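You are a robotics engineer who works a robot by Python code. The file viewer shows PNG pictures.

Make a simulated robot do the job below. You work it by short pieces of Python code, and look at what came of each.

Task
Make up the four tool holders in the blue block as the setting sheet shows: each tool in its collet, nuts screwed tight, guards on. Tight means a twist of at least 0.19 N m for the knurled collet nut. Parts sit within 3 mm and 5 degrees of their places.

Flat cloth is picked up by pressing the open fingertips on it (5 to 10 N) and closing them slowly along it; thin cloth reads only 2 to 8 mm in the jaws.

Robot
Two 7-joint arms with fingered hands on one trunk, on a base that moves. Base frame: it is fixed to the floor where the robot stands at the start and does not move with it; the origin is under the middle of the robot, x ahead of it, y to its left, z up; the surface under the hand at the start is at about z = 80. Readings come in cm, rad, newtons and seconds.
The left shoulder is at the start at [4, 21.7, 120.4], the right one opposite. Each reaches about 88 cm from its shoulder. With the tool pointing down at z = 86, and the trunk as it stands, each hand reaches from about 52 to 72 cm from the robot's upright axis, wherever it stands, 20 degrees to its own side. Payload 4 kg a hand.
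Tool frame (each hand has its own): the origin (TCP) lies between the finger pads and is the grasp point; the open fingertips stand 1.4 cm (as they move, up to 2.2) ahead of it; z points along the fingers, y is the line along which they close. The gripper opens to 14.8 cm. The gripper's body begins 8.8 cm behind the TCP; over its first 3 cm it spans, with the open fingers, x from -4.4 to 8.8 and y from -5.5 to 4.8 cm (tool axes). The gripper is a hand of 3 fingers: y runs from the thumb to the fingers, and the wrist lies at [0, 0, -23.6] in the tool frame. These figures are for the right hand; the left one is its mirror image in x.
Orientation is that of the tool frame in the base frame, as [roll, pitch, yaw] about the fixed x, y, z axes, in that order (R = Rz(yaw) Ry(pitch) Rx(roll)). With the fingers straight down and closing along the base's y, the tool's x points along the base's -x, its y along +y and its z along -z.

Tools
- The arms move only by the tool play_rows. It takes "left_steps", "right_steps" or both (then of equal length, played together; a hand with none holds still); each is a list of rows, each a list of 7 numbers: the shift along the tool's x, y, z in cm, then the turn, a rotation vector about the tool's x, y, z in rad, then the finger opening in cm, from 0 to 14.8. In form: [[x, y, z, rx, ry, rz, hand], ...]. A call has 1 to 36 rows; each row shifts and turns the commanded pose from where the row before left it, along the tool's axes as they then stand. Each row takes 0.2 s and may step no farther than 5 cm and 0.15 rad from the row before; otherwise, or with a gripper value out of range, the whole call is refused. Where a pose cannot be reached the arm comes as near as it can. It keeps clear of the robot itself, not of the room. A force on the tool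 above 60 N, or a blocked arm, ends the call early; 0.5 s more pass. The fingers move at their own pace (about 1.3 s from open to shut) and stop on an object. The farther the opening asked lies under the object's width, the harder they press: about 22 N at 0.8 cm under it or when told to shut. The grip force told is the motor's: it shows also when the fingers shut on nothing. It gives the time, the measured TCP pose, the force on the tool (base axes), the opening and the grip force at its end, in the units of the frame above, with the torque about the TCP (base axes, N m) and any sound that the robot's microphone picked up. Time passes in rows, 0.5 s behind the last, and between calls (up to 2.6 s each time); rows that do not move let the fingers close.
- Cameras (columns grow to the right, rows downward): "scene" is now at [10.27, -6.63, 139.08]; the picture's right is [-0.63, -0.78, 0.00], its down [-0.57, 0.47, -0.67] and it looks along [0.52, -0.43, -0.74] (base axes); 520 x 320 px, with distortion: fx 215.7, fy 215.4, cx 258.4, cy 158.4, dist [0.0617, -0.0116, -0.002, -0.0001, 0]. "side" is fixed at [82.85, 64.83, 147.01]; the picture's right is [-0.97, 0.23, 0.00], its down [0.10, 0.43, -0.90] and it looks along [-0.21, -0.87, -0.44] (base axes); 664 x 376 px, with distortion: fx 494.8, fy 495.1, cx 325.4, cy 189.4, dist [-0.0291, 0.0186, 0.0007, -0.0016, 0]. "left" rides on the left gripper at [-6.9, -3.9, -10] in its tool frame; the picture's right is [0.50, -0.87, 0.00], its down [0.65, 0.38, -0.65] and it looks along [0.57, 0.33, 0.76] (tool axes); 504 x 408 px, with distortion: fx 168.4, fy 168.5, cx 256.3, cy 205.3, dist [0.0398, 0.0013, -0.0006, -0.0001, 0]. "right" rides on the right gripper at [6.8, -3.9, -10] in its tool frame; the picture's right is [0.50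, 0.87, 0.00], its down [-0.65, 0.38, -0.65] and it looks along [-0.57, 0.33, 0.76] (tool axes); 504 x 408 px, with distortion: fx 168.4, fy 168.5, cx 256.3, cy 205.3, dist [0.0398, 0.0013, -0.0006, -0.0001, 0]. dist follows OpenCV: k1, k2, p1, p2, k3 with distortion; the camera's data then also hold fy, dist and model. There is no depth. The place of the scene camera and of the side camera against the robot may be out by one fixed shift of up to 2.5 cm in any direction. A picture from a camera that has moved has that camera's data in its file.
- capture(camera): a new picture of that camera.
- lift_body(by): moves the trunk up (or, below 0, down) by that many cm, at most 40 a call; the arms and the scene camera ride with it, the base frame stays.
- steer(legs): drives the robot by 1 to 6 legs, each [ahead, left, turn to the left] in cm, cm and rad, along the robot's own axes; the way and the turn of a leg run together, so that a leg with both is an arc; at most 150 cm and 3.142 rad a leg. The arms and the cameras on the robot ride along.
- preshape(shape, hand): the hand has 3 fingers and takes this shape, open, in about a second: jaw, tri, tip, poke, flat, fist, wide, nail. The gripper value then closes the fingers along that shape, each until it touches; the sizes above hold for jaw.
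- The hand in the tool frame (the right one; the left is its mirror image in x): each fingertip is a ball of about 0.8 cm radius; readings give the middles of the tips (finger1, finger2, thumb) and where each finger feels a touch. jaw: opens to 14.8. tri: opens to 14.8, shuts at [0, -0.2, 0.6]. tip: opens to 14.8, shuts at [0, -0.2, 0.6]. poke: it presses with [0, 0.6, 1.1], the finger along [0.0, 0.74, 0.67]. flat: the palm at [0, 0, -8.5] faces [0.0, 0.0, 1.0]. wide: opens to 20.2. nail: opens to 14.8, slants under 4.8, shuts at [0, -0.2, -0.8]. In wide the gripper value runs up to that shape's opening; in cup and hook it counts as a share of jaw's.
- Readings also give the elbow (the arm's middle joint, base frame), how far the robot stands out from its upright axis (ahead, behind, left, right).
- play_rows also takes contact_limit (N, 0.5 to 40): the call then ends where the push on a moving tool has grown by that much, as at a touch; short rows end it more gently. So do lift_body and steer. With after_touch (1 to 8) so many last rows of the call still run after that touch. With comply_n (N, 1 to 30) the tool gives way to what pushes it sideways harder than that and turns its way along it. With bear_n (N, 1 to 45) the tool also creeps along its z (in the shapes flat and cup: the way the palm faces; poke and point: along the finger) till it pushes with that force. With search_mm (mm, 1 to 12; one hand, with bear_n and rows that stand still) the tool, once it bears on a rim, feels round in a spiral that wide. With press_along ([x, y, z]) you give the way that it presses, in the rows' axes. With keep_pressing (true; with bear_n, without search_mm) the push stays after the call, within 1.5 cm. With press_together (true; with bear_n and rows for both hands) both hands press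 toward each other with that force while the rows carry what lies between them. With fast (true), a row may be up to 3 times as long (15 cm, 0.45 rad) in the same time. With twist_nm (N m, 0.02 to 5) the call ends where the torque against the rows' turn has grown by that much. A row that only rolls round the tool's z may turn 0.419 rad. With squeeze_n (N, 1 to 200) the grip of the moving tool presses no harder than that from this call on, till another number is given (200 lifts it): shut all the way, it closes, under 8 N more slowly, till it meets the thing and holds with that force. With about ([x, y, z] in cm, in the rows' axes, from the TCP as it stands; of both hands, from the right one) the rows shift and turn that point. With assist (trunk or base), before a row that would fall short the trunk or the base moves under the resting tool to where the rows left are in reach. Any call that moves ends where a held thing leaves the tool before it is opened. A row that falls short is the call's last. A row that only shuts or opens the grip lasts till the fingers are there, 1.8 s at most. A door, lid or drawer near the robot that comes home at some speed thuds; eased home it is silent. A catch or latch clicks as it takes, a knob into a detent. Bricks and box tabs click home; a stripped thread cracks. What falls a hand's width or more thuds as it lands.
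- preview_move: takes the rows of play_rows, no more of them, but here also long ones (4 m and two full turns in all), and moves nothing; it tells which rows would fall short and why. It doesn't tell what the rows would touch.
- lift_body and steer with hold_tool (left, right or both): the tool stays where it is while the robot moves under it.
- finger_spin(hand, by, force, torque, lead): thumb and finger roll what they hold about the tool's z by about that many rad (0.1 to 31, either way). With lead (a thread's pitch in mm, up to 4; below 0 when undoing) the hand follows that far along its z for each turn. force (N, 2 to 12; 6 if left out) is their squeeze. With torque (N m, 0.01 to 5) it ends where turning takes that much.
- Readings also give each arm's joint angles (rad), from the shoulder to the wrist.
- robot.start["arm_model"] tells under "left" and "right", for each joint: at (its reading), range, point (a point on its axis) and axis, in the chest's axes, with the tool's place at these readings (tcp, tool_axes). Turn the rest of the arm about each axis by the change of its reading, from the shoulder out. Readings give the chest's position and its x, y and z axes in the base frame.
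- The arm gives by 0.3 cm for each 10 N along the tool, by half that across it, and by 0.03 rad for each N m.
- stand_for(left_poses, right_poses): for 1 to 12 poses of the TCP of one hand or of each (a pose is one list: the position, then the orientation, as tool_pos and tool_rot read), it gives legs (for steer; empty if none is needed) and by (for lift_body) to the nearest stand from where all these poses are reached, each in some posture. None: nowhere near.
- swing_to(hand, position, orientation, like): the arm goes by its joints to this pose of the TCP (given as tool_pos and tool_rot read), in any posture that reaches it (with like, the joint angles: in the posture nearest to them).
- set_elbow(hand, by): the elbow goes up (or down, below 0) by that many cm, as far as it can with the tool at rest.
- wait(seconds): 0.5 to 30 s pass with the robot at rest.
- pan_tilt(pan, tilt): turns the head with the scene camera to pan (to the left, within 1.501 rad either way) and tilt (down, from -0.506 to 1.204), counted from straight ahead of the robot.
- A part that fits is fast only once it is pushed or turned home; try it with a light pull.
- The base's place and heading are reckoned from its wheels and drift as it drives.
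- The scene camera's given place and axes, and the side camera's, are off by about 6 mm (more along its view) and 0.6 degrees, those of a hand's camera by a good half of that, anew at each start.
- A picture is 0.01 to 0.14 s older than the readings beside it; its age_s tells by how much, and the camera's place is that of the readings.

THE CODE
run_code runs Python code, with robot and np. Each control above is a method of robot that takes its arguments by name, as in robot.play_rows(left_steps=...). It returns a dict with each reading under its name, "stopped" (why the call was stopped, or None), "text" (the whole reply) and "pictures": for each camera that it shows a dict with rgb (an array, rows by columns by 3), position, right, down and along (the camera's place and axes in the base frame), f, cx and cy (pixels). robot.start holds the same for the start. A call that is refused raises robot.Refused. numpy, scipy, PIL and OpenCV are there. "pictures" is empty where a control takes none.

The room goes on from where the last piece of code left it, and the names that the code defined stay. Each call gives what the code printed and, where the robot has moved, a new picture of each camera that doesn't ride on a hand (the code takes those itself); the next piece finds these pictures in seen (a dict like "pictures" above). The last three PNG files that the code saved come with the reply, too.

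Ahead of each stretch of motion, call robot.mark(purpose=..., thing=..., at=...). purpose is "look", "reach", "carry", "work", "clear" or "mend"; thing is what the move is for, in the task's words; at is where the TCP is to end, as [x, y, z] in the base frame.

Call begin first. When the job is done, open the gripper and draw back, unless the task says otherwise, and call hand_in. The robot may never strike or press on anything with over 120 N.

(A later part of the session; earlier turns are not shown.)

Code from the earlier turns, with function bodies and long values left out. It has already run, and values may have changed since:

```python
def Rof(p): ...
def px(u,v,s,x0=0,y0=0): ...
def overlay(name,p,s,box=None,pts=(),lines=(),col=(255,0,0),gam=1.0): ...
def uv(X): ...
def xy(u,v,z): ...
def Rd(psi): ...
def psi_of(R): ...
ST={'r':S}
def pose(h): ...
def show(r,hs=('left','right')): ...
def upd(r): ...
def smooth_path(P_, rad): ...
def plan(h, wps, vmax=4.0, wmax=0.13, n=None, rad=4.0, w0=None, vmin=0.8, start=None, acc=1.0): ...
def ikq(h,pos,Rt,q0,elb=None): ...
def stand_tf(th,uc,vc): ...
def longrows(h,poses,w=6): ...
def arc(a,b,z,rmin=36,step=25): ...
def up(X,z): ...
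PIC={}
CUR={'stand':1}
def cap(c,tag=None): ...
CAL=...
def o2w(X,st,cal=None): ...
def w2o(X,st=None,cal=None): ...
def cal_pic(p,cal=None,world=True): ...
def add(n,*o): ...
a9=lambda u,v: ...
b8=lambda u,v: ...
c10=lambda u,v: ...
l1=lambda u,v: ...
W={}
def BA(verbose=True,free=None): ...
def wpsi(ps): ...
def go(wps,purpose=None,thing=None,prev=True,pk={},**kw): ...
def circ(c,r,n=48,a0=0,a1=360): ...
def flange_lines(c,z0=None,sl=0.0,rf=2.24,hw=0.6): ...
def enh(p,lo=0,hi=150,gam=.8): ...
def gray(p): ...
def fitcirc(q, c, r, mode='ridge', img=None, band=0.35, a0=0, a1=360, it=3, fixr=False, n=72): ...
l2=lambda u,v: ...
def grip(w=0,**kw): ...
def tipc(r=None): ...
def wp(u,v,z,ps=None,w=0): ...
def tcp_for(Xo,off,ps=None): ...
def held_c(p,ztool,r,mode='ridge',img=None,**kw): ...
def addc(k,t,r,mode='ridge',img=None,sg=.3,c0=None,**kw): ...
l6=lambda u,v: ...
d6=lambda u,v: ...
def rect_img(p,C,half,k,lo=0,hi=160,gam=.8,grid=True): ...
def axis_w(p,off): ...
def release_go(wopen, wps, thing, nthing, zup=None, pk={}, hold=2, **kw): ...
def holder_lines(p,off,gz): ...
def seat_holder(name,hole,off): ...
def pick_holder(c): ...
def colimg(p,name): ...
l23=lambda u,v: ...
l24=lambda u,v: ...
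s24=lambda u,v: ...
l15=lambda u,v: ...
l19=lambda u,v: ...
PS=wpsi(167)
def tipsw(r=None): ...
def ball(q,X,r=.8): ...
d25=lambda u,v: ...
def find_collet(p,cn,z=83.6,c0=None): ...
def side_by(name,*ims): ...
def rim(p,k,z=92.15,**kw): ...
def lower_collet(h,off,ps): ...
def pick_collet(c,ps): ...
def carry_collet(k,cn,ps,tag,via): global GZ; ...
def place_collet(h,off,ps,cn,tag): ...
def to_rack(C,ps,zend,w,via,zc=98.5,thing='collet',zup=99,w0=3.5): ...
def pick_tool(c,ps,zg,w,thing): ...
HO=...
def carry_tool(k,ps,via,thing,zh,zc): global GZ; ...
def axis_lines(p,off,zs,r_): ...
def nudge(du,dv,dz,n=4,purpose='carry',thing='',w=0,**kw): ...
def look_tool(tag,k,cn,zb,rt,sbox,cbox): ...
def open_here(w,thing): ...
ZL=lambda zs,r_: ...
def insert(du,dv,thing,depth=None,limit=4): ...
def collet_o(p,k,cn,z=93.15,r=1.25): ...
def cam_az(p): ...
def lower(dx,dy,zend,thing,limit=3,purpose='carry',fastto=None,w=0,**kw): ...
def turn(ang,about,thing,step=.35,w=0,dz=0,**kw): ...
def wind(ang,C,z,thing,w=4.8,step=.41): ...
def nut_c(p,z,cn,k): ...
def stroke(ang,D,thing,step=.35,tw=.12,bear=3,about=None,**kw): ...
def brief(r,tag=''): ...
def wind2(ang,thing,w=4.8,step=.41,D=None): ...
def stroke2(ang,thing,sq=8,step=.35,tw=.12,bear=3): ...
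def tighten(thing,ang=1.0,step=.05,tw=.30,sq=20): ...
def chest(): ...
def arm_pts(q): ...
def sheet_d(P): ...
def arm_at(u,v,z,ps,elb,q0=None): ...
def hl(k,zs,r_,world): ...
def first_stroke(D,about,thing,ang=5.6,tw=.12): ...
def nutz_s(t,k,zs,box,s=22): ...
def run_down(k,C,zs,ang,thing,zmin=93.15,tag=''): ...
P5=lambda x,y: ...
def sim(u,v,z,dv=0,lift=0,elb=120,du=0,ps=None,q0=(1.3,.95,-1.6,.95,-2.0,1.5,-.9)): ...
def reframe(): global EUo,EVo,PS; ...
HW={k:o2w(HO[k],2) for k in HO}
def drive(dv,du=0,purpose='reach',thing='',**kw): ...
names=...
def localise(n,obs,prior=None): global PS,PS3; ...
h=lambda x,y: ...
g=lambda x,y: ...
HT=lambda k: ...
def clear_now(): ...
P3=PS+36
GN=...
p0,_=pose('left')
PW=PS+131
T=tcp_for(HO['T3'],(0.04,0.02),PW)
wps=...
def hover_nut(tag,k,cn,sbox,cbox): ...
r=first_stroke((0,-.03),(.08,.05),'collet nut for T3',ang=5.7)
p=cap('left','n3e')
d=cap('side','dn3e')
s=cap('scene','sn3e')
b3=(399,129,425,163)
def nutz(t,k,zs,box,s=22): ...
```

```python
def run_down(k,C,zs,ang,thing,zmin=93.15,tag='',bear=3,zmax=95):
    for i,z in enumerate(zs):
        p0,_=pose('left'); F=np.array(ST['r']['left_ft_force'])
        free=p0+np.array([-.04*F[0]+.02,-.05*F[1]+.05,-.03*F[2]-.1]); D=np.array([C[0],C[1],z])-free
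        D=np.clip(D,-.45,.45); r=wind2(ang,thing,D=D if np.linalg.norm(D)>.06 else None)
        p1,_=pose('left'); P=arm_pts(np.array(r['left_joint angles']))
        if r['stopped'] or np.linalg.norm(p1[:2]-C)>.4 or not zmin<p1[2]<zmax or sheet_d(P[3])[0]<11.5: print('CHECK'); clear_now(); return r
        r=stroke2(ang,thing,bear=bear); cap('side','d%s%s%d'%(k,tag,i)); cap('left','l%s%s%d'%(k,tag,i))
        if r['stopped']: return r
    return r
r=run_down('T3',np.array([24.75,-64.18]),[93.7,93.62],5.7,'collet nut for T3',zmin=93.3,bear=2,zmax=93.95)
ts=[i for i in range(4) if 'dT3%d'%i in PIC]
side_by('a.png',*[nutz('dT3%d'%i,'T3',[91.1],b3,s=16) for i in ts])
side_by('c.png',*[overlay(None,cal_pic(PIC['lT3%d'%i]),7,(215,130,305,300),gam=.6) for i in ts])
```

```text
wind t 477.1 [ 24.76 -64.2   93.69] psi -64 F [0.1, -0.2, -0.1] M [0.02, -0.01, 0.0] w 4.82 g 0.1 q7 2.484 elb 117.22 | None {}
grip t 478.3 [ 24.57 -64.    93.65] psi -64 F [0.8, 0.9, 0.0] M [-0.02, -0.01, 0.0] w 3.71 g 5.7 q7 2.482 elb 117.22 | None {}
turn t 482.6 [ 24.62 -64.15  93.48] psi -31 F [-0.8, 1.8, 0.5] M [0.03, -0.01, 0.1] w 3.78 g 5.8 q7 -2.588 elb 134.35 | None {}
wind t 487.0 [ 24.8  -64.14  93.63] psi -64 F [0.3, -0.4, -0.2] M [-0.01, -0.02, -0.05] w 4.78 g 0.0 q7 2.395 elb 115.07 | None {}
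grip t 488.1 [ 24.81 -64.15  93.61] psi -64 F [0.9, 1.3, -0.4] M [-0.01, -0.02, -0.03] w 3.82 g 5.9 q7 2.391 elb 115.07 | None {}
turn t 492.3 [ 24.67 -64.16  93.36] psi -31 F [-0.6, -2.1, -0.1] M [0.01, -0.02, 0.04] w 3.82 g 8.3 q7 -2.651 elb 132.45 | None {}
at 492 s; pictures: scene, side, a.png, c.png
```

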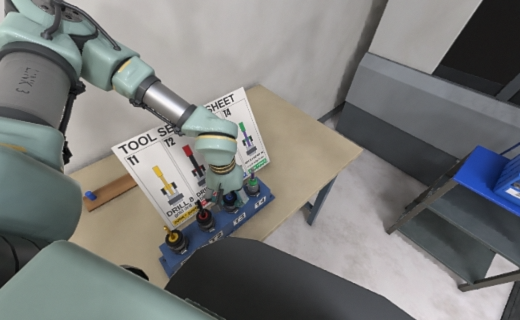

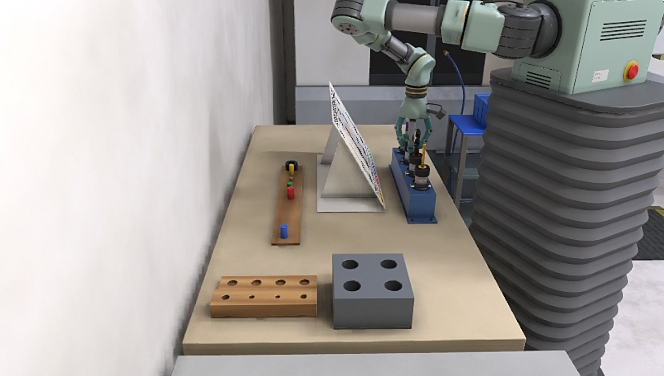

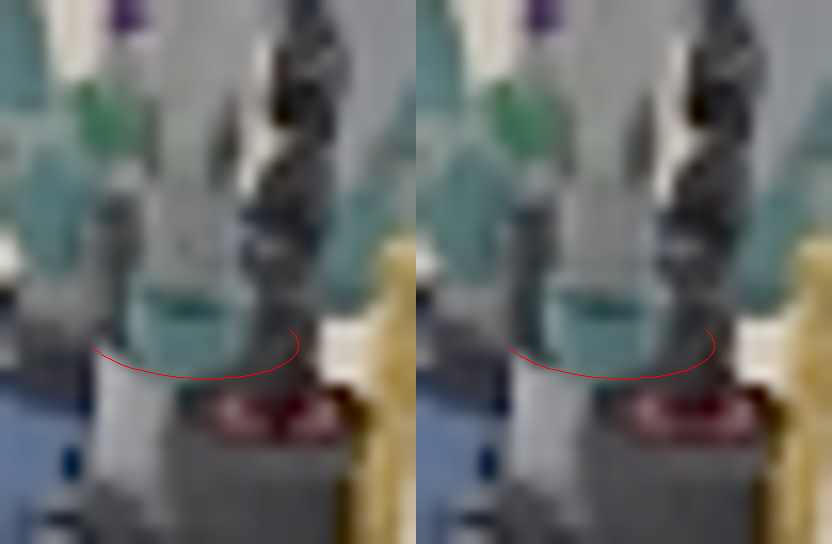

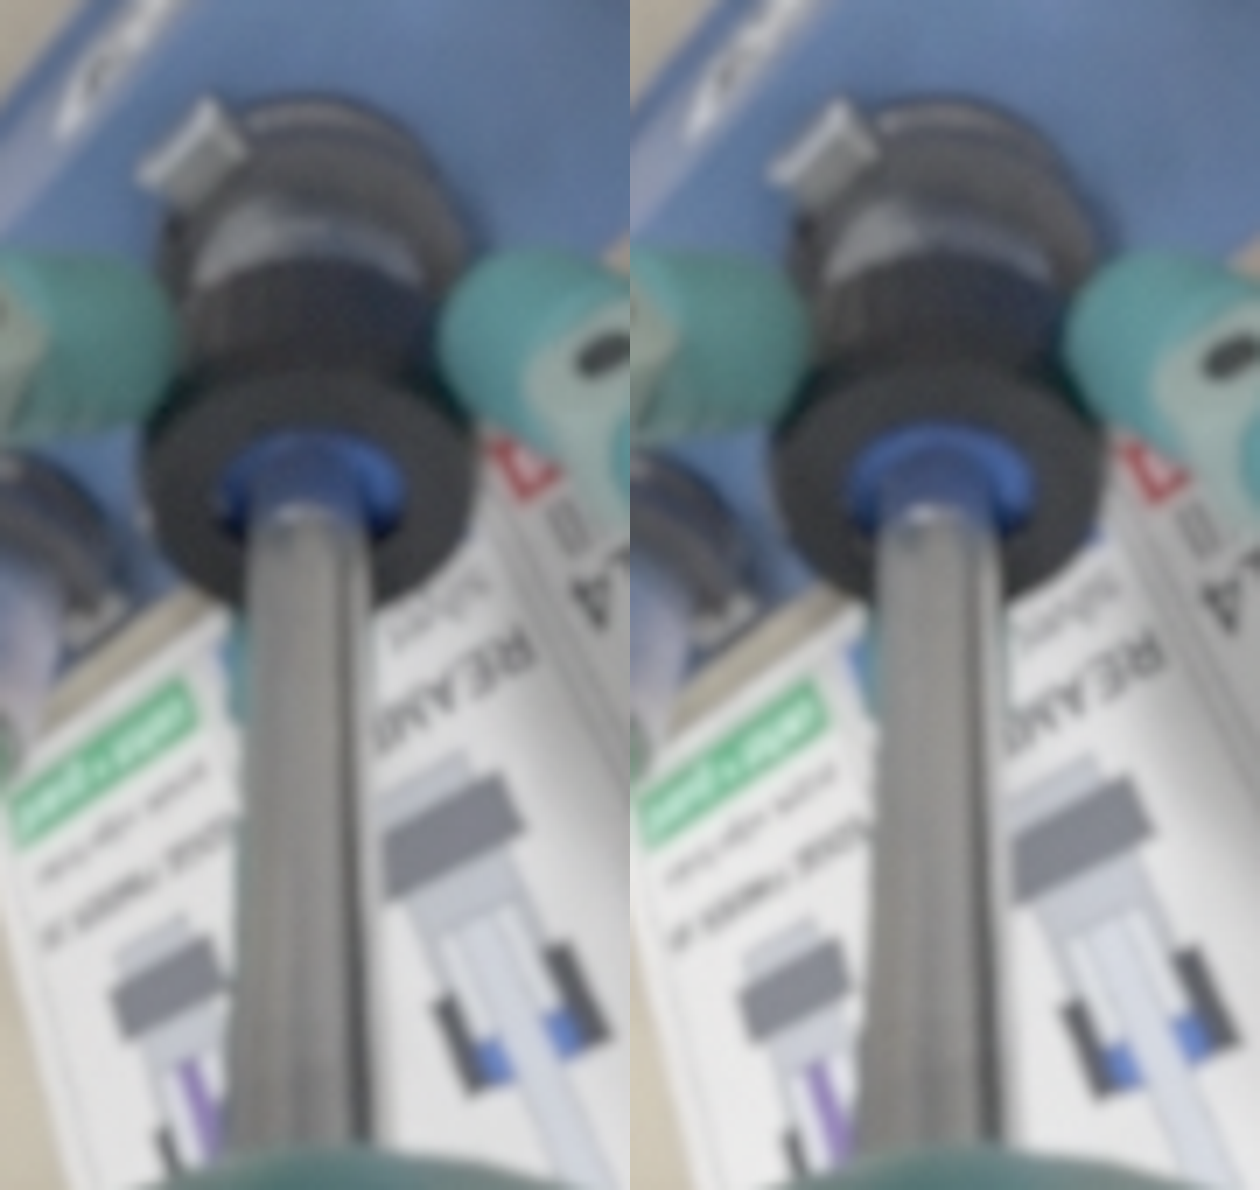

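```python
r=run_down('T3',np.array([24.72,-64.16]),[93.55,93.5],5.0,'collet nut for T3',zmin=93.25,bear=2,zmax=93.8,tag='b'); clear_now()
ts=[i for i in range(4) if 'dT3b%d'%i in PIC]
if ts:
    side_by('a.png',*[nutz('dT3b%d'%i,'T3',[91.1],b3,s=16) for i in ts])
    side_by('c.png',*[overlay(None,cal_pic(PIC['lT3b%d'%i]),7,(215,130,305,300),gam=.6) for i in ts])
```

```text
wind t 496.3 [ 24.55 -64.23  93.49] psi -105 F [-0.5, -0.9, -0.2] M [-0.01, 0.0, -0.04] w 4.77 g 0.1 q7 1.752 elb 116.37 | None {}
grip t 497.5 [ 24.79 -64.23  93.51] psi -105 F [0.3, -1.2, -0.6] M [-0.01, -0.03, 0.05] w 3.78 g 5.5 q7 1.751 elb 116.37 | None {}
turn t 501.2 [ 24.8  -64.2   93.47] psi -31 F [1.6, -1.7, -0.1] M [0.01, -0.03, 0.04] w 3.78 g 8.1 q7 -2.69 elb 131.64 | None {}
wind t 505.2 [ 24.63 -64.35  93.7 ] psi -104 F [0.2, -0.7, -0.2] M [0.01, 0.0, -0.01] w 4.74 g 0.0 q7 1.719 elb 115.6 | None {}
grip t 506.3 [ 24.67 -64.29  93.61] psi -105 F [-0.6, -1.0, 0.7] M [0.04, -0.04, -0.02] w 3.85 g 8.4 q7 1.717 elb 115.6 | None {}
turn t 509.2 [ 24.68 -64.17  93.54] psi 59 F [1.2, 2.2, 1.1] M [0.0, -0.01, -0.01] w 3.95 g 8.1 q7 -1.316 elb 125.73 | stopped in row 13 (left hand): the torque grew by the amount asked; the commanded pose is now the measured one {}
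elbow [ 31.5 -38.1 125.8] d elbow 20.2 fore 18.7 chest z 129.59
at 509 s; pictures: scene, side, a.png, c.png
```

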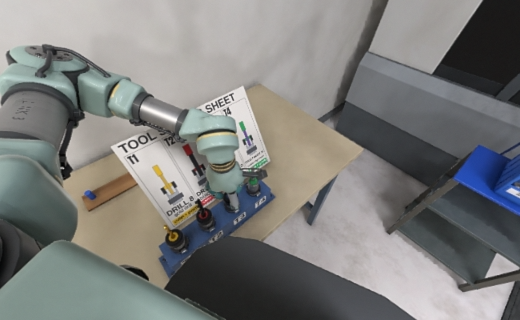

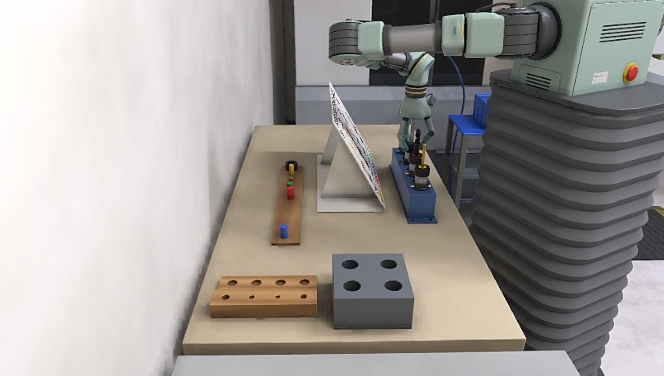

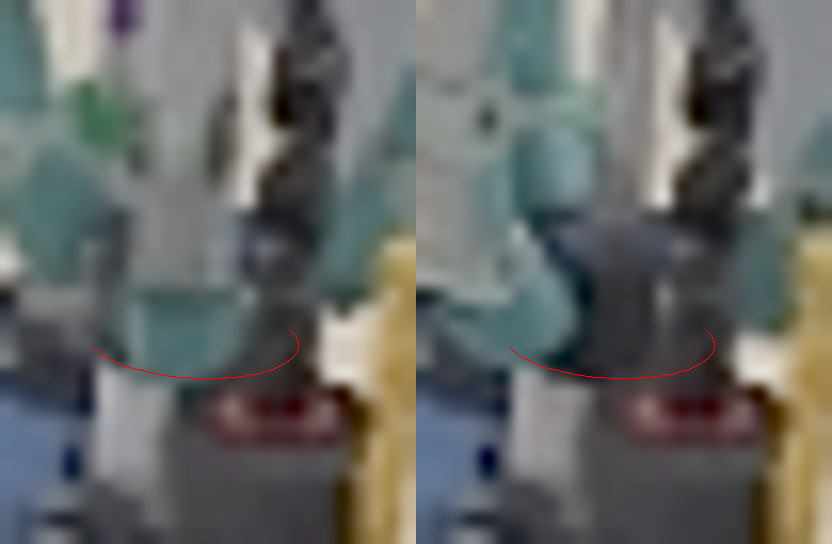

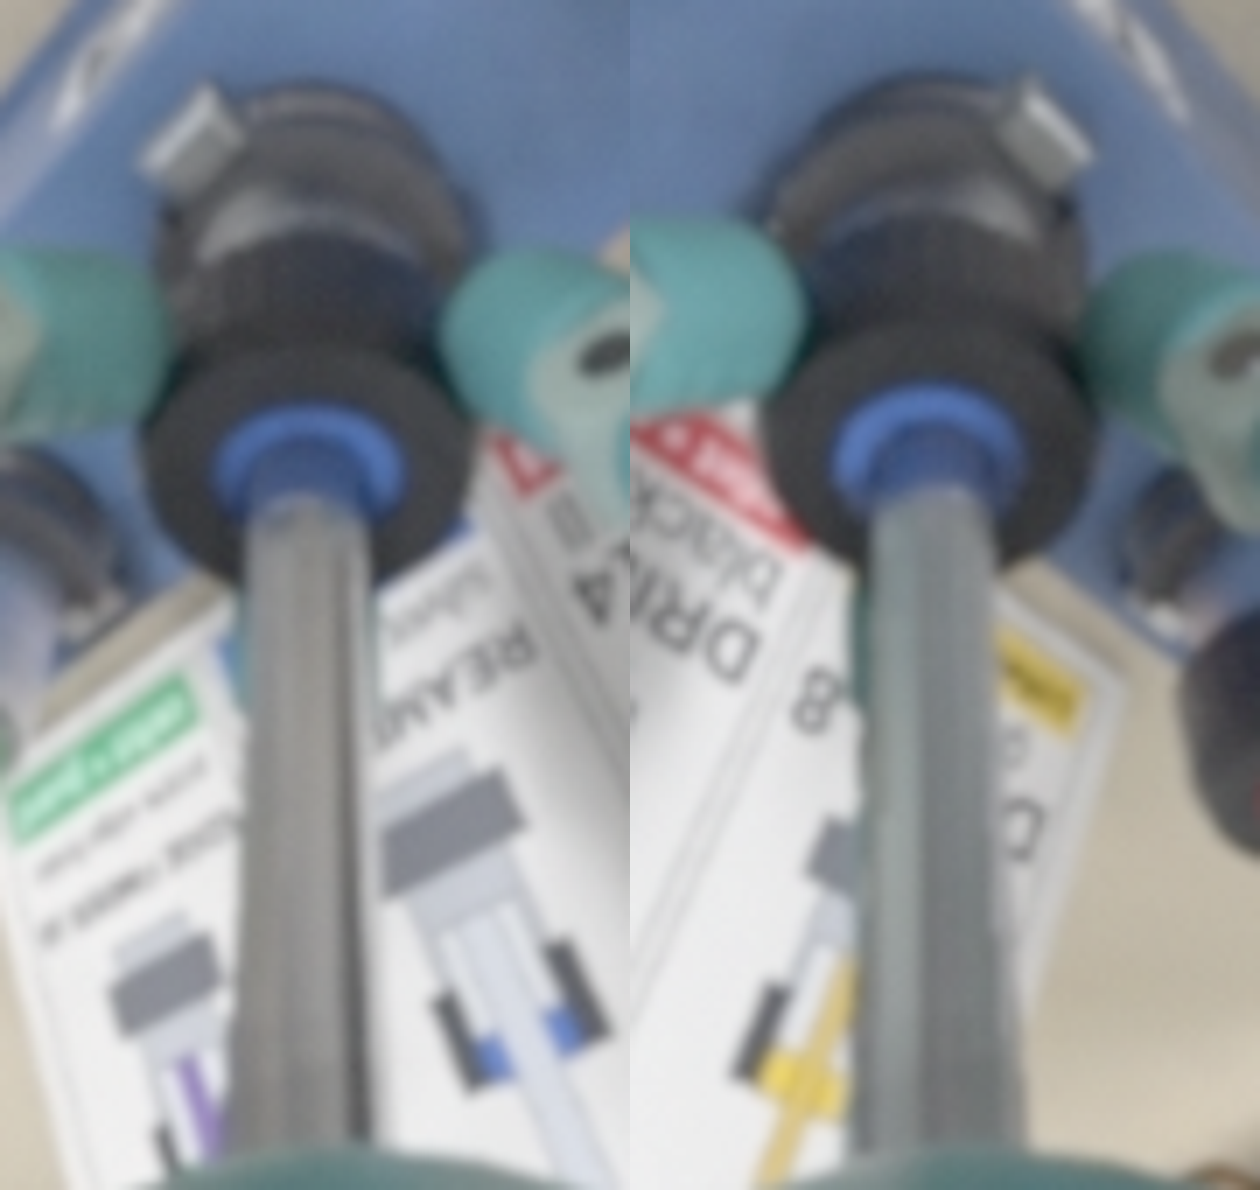

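```python
r=tighten('collet nut for T3',ang=.8,sq=16)
print(r.get('left_touch'))
p=cap('left','n3j'); d=cap('side','dn3j'); s=cap('scene','sn3j')
side_by('a.png',overlay(None,cal_pic(p),6,(195,110,325,290),gam=.6),overlay(None,cal_pic(d),12,(385,100,440,185),gam=.7))
```

```text
squeeze t 509.7 [ 24.84 -64.2   93.49] psi 60 F [0.2, 2.6, -0.3] M [-0.01, -0.01, -0.08] w 3.89 g 16.5 q7 -1.309 elb 125.73 | None {}
tighten t 511.9 [ 24.85 -64.22  93.49] psi 43 F [-0.2, 0.5, 0.4] M [0.01, 0.0, 0.35] w 3.83 g 15.8 q7 -1.578 elb 126.37 | stopped in row 7 (left hand): the torque grew by the amount asked; the commanded pose is now the measured one {}
turned deg 17.18873385392471 [[-2.05, 1.53, 0.55], [2.27, 1.11, 0.53], [0.03, -2.63, 0.47]]
[[-1.64, 1.17, 0.5], [1.86, 0.96, 0.52], [-0.03, -2.11, 0.45]]
at 512 s; pictures: scene, side, a.png
```

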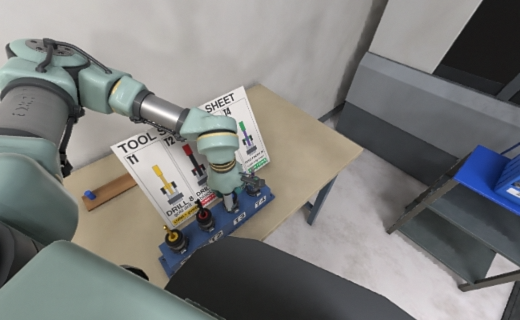

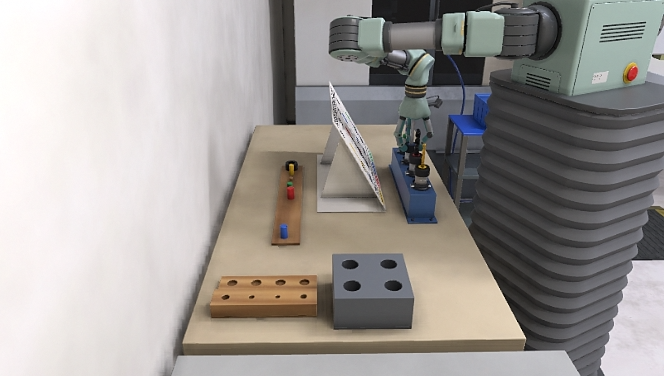

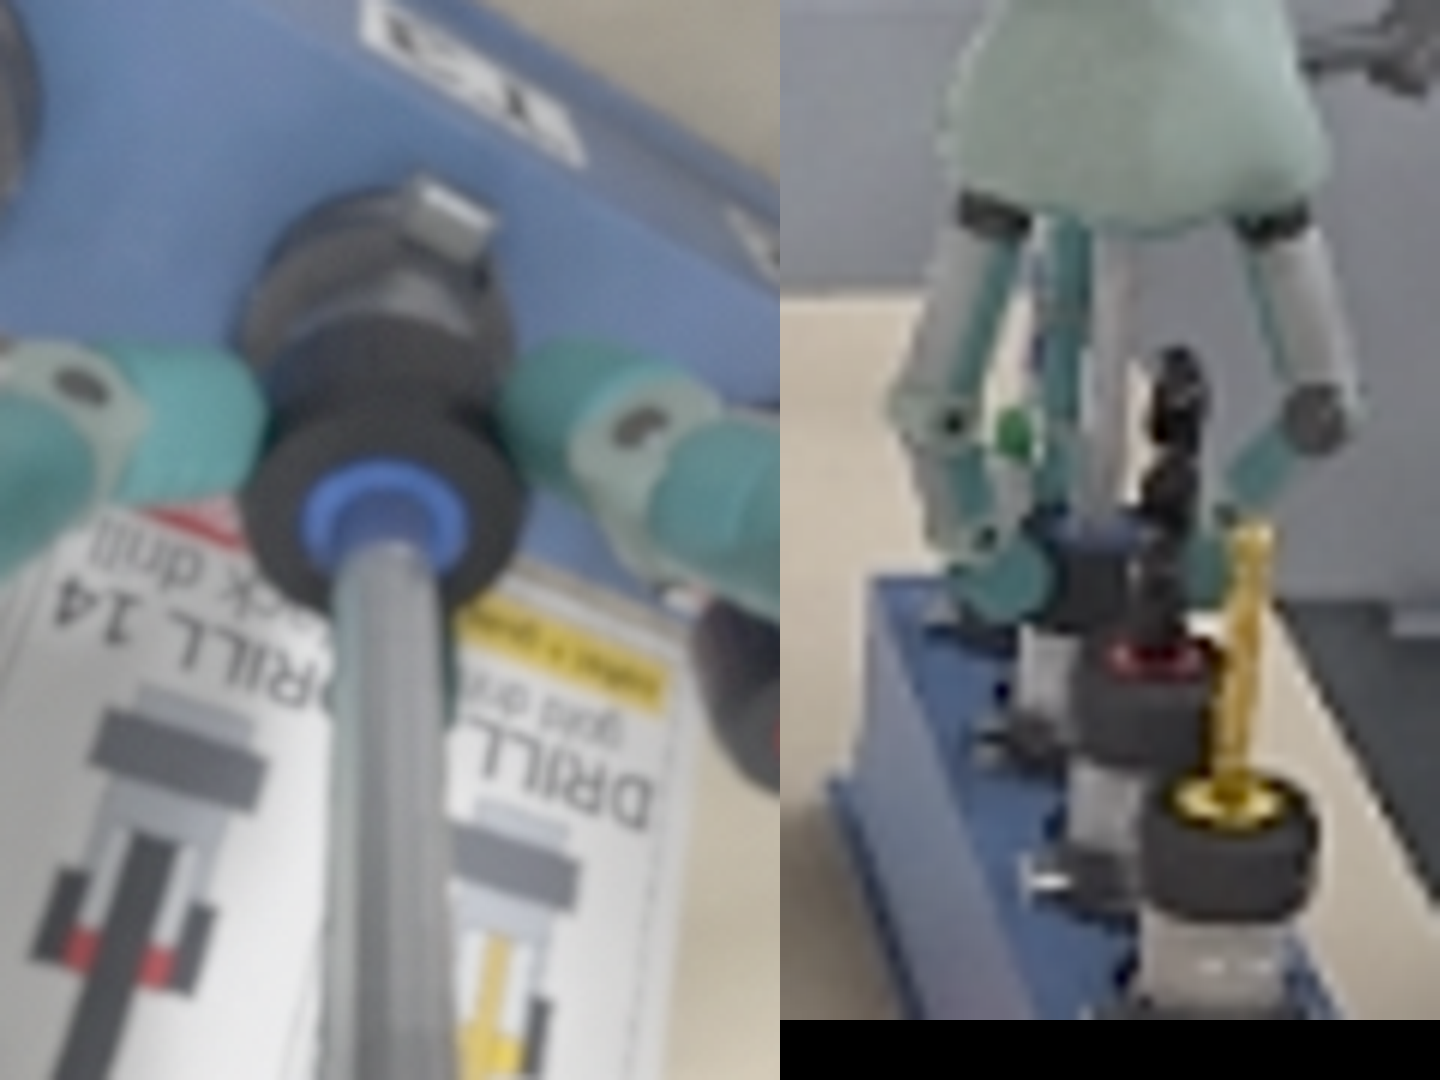

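```python
HW['T3']=o2w([24.75,-64.18,93.15],3); print(uv(HW['T3']))
W['nut4']=xy(47.5,-66.85,82.65); W['gyellow']=xy(47.25,-62.6,83.5)
c,Rc=chest(); Pn=arm_pts(np.array(ST['r']['left_joint angles'])); SH0=Pn[1].copy(); print(SH0)
for dv in (-10,-10.7,-11.4):
    e,q,P,d1,d2,d3=sim(47.5,-66.85,82.5,dv,0,119.5); e2,q2,P2,_,d4,_=sim(11.1,-64.05,103,dv,0,127,q0=(1.4,.85,-1.4,2.29,-2.3,2.0,.2)); print(dv,'nut4',round(e,2),q[3].round(2),P[3].round(1),round(d2,1),round(d3,1),'T4',round(e2,2),q2[3].round(2))
open_here(5.0,'collet nut for T3')
p0,R0=pose('left'); ps0=psi_of(R0)
r=go([(p0[0],p0[1],106,ps0+25,5.2),wp(27,-56.3,111.5,PS-25,5.6)],'reach','collet nut for T4',pk=dict(vmax=3.6,rad=3,w0=5))
if r and not r['stopped']: r=drive(-10.8,du=.2,thing='collet nut for T4')
CAL['st'][4]=CAL['st'][3].copy(); CUR['stand']=4
p=cap('left','b4'); s=cap('scene','sb4'); d=cap('side','db4')
pts=[W[n] for n in names]; Ls=[circ(HW[k]+[0,0,.1],1.0) for k in HW]
side_by('a.png',overlay(None,cal_pic(p),3.6,(0,0,504,300),gam=.8,pts=pts,lines=Ls))
side_by('b.png',overlay(None,cal_pic(s),8,(50,90,265,290),gam=.8,pts=pts,lines=Ls))
```

```text
[ 11.006 -55.829  93.15 ]
[ -3.75  -28.361 129.68 ]
-10 nut4 0.0 0.61 [ 29.3 -49.9 118.7] 14.0 8.0 T4 0.0 2.41
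-10.7 nut4 0.0 0.65 [ 29.6 -49.6 118.8] 13.9 8.2 T4 0.0 2.43
-11.4 nut4 0.0 0.69 [ 30.  -49.3 118.9] 13.9 8.3 T4 0.0 2.45
open [24.83, -64.18, 93.54] 5.05 [0.1, -0.1, -0.5]
17 rows
t 517.9 stopped: None
left pos [39.95, -68.97, 111.4] psi 139.2 tilt [ 0.06 -0.1 ] F [-0.3, -0.4, -0.7] M [0.04, -0.03, 0.04] w 5.67 g 0.0
   q [1.808, 1.178, -1.693, 1.951, -2.11, 1.986, -0.782] elbow [52.72, -43.77, 133.31] tips [[-3.12, 1.8, 0.67], [3.13, 1.78, 0.63], [0.04, -3.61, 0.57]]
   left joints allow a turn about the tool's z of : [2.269, -4.363]
leg [9.78748706594971, -4.570021546324169, 0.0]
drive t 520.0 [ 37.22 -79.24 111.41] psi 139 F [0.1, -0.2, -0.3] M [0.04, 0.0, 0.0] w 5.67 g 0.1 q7 -0.78 elb 133.02 | None {}
odo moved 0.23 -10.86 0.002
at 520 s; pictures: scene, side, a.png, b.png
```

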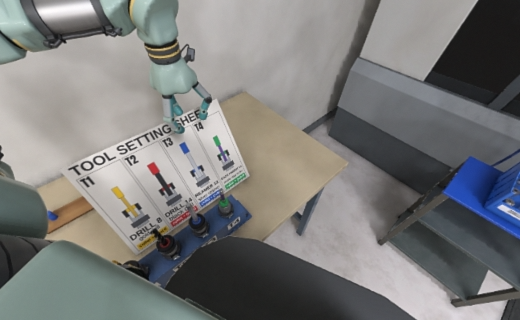

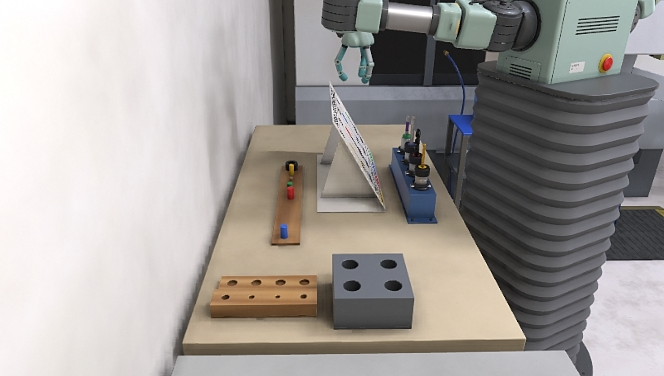

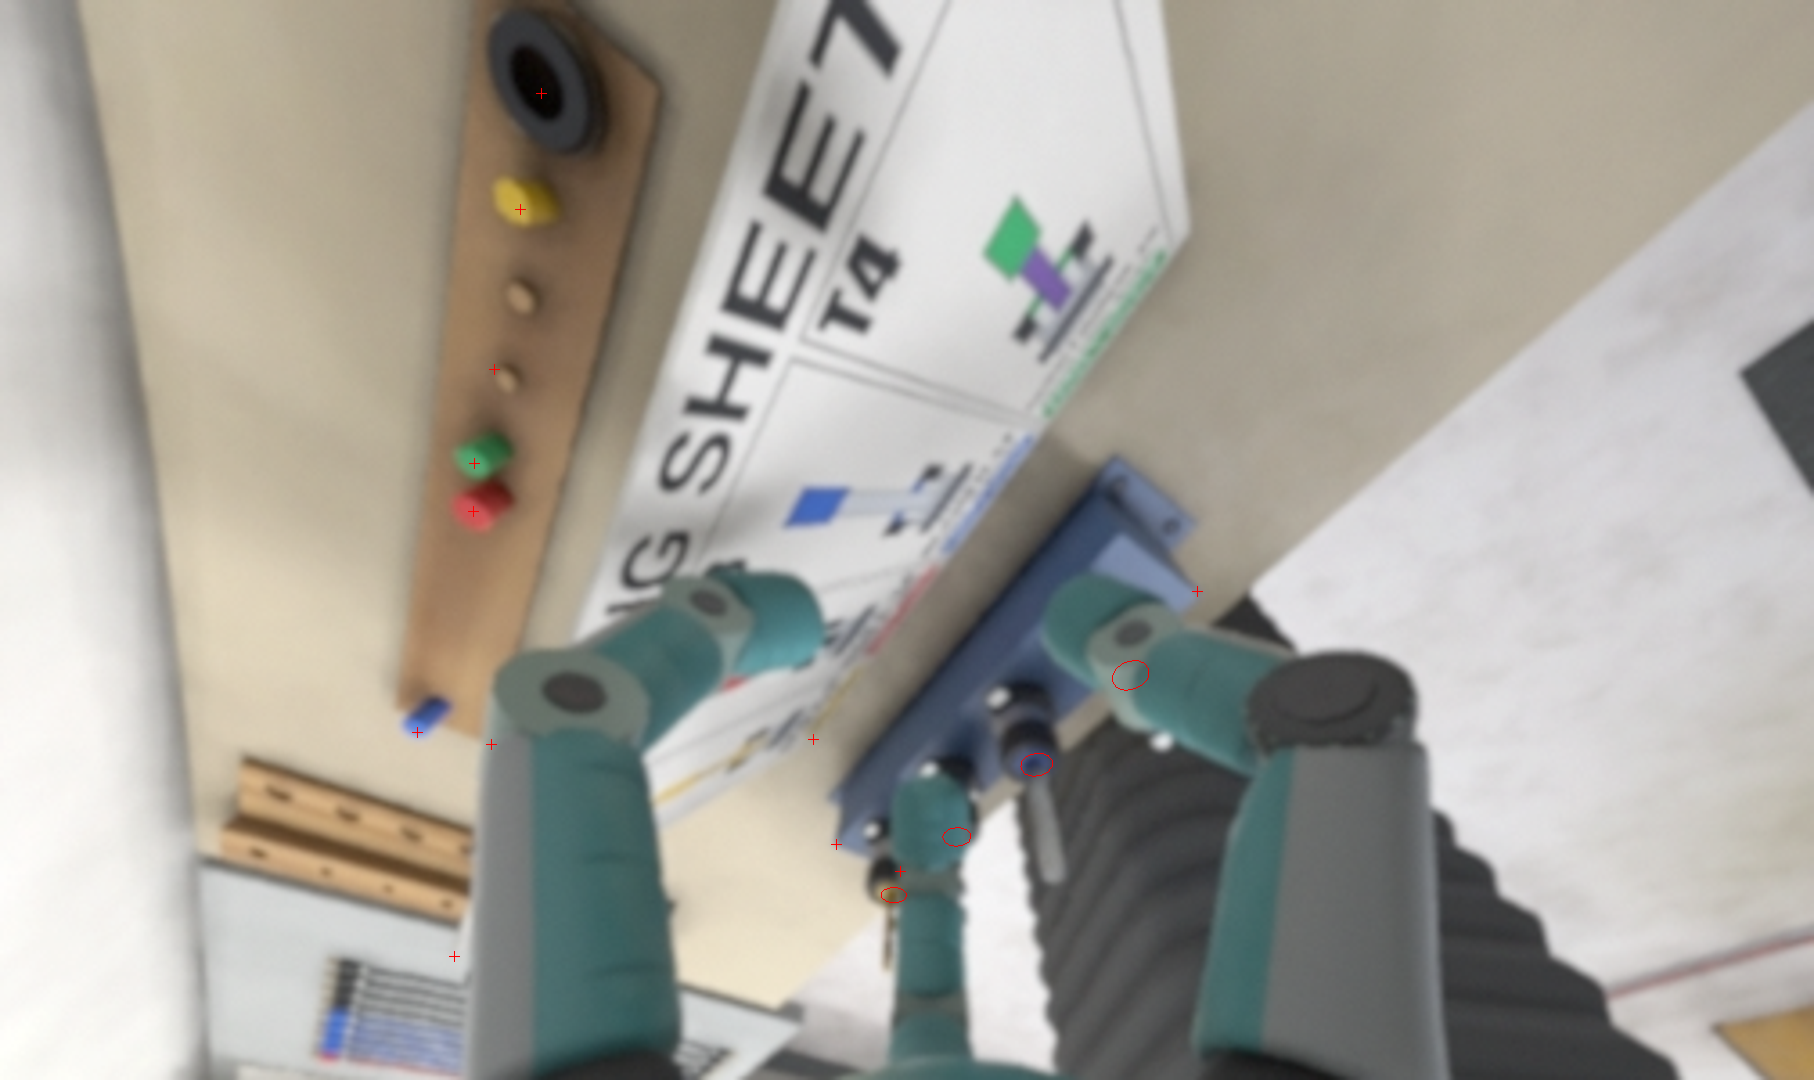

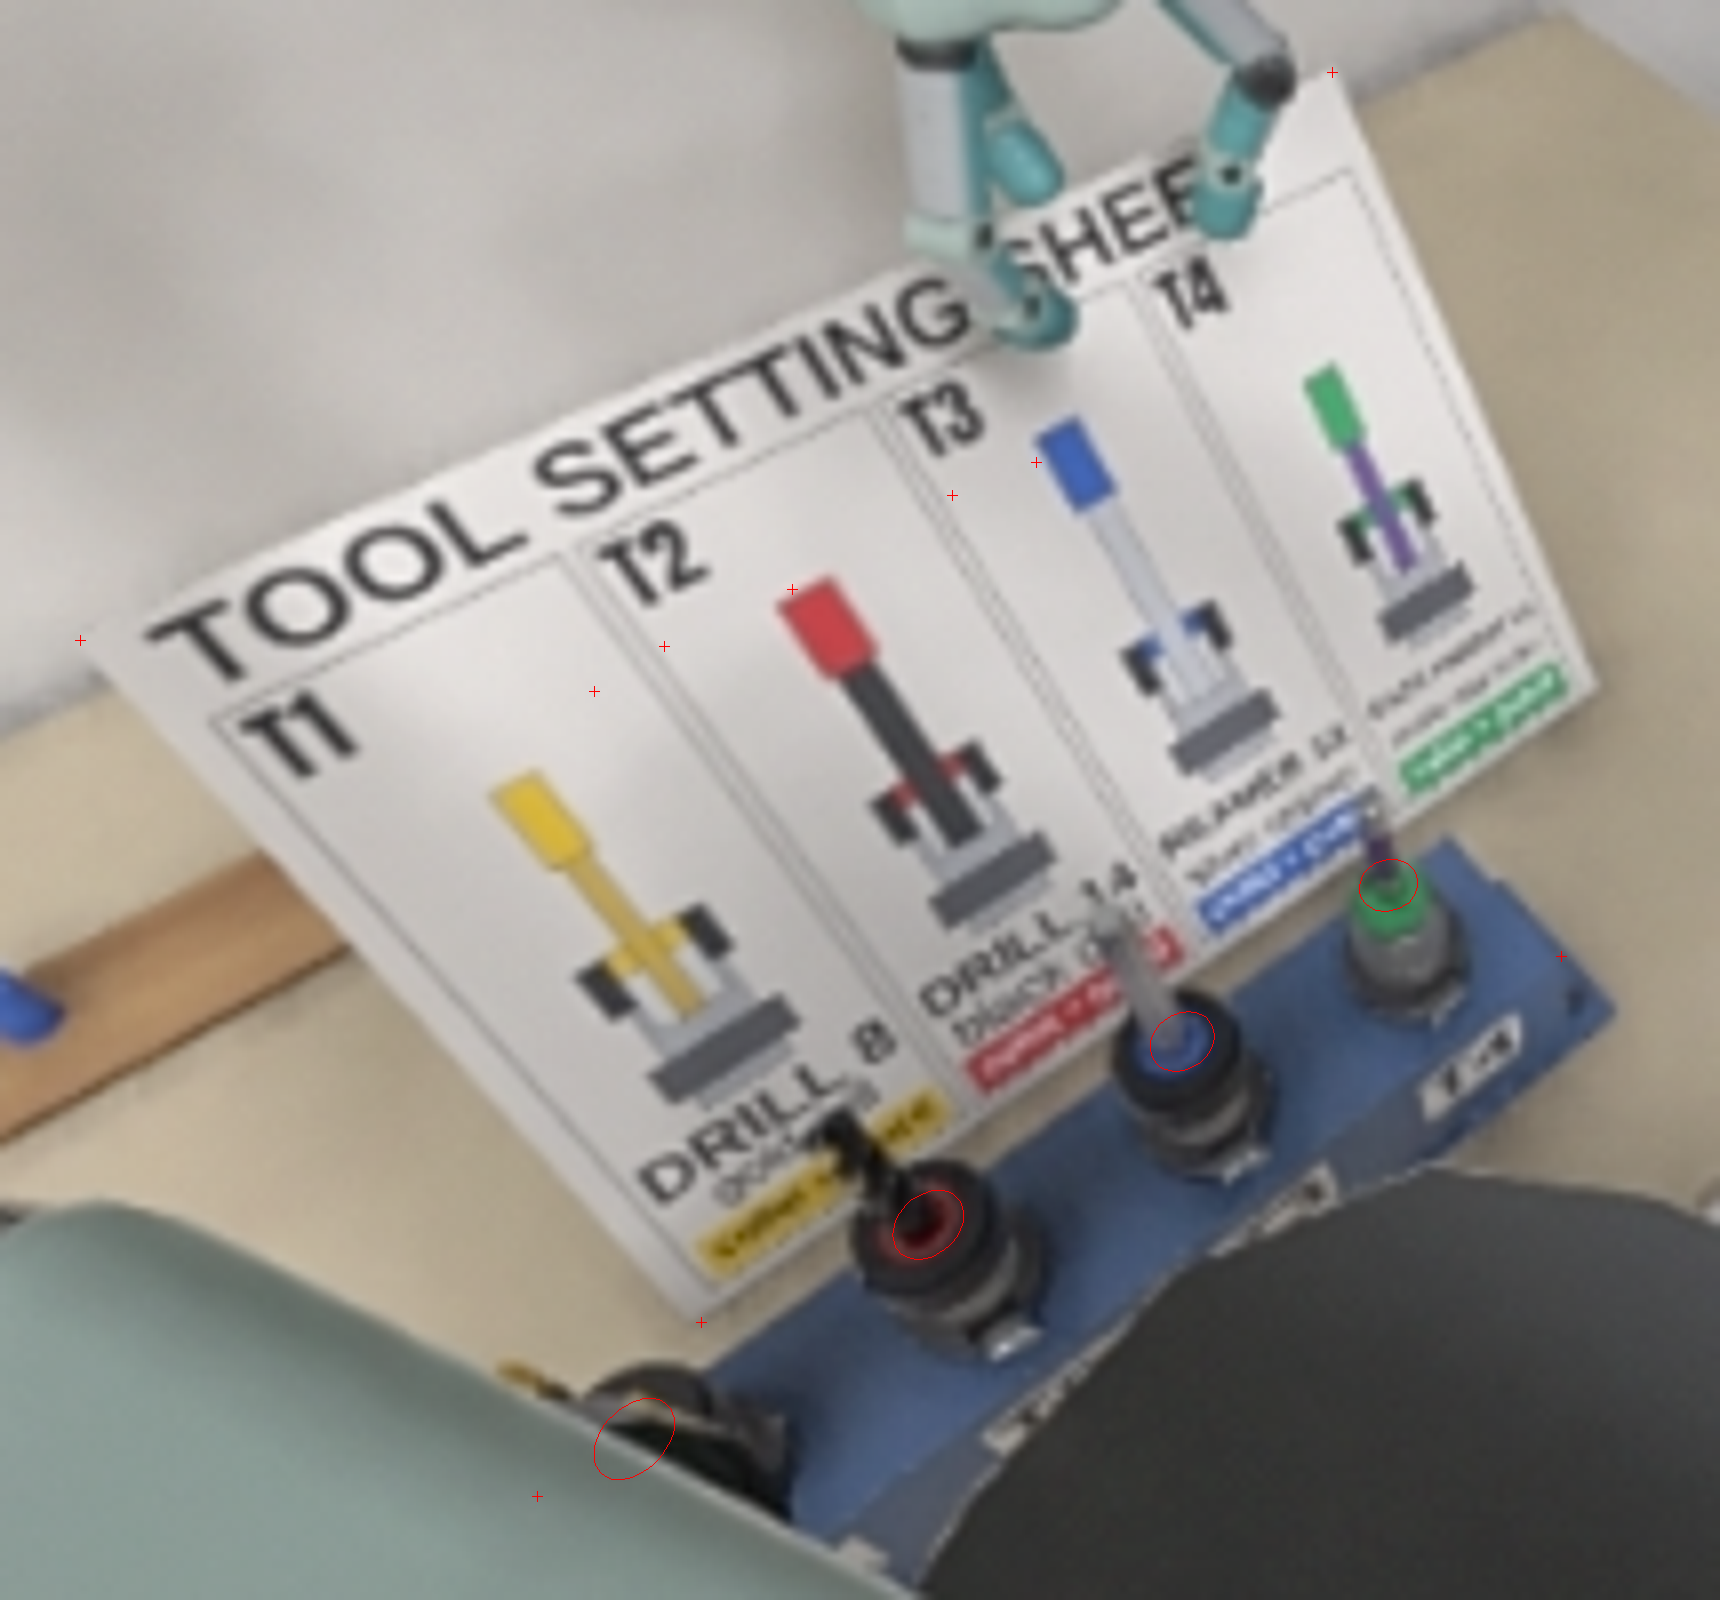

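```python
p=PIC['b4']; s=PIC['sb4']; g=lambda x,y:px(x,y,8,50,90)
localise(4,[(p,W['gblue'],h(416,729),1),(p,HT('T3'),h(1034,765),.7),(p,W['blkFR'],h(1197,593),1),(p,W['nut4'],h(538,83),2),(p,W['gyellow'],h(512,200),2),
 (s,W['sheetTL'],g(85,640),1.5),(s,W['sheetTR'],g(1336,66),1),(s,W['sheetBL'],g(697,1322),1),(s,HT('T2'),g(920,1228),1),(s,HT('T3'),g(1177,1045),1)])
n4=uv(W['nut4'])
r=go([wp(47.7,-67,111.5,PS,5.8),wp(n4[0],n4[1],100,PS,5.8),wp(n4[0],n4[1],87.3,PS,5.8)],'reach','collet nut for T4',pk=dict(vmax=3.6,rad=4,w0=5.6,vmin=.6,acc=.8))
if r:
    clear_now(); p=cap('left','n4a'); d=cap('side','dn4a'); s=cap('scene','sn4a')
    q=cal_pic(p); c4,r_,e,n=fitcirc(q,W['nut4'],1.02,'out',band=.55); print(uv(c4).round(2),w2o(c4),r_,e,n)
    Ls=[circ(c4,1.02),circ(c4-[0,0,2.2],2.0)]
    side_by('a.png',overlay(None,q,2,None,gam=.8),overlay(None,q,7,(200,120,320,240),gam=.6,lines=Ls))
    side_by('b.png',overlay(None,cal_pic(d),5,(240,40,420,215),gam=.8),overlay(None,cal_pic(s),4,(40,40,270,240),gam=.8))
```

```text
[-1.865 -0.514  0.058] [[-0.8, 0.1], [0.1, -0.0], [-0.4, -0.1], [0.4, 0.8], [1.0, 0.7], [-0.3, -0.5], [-0.2, 0.8], [0.1, -0.4], [0.4, -0.8], [0.1, -0.6]]
17 rows
t 523.8 stopped: None
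left pos [57.15, -84.81, 87.42] psi 163.9 tilt [0.1  0.13] F [0.7, -0.2, 0.1] M [0.01, 0.03, 0.02] w 5.85 g 0.0
   q [1.215, 0.958, -1.604, 0.86, -1.916, 1.407, -0.972] elbow [46.73, -60.43, 121.47] tips [[-3.25, 1.72, 0.63], [3.11, 1.81, 0.66], [-0.02, -3.68, 0.61]]
   left joints allow a turn about the tool's z of : [1.92, -4.014]
elbow [ 31.2 -46.4 121.3] d elbow 15.8 fore 11.6 chest z 129.62
[ 47.32 -66.82  82.65] [ 56.838 -84.595  82.65 ] 1.0178409570146472 0.001447910651844934 72
at 524 s; pictures: scene, side, a.png, b.png
```

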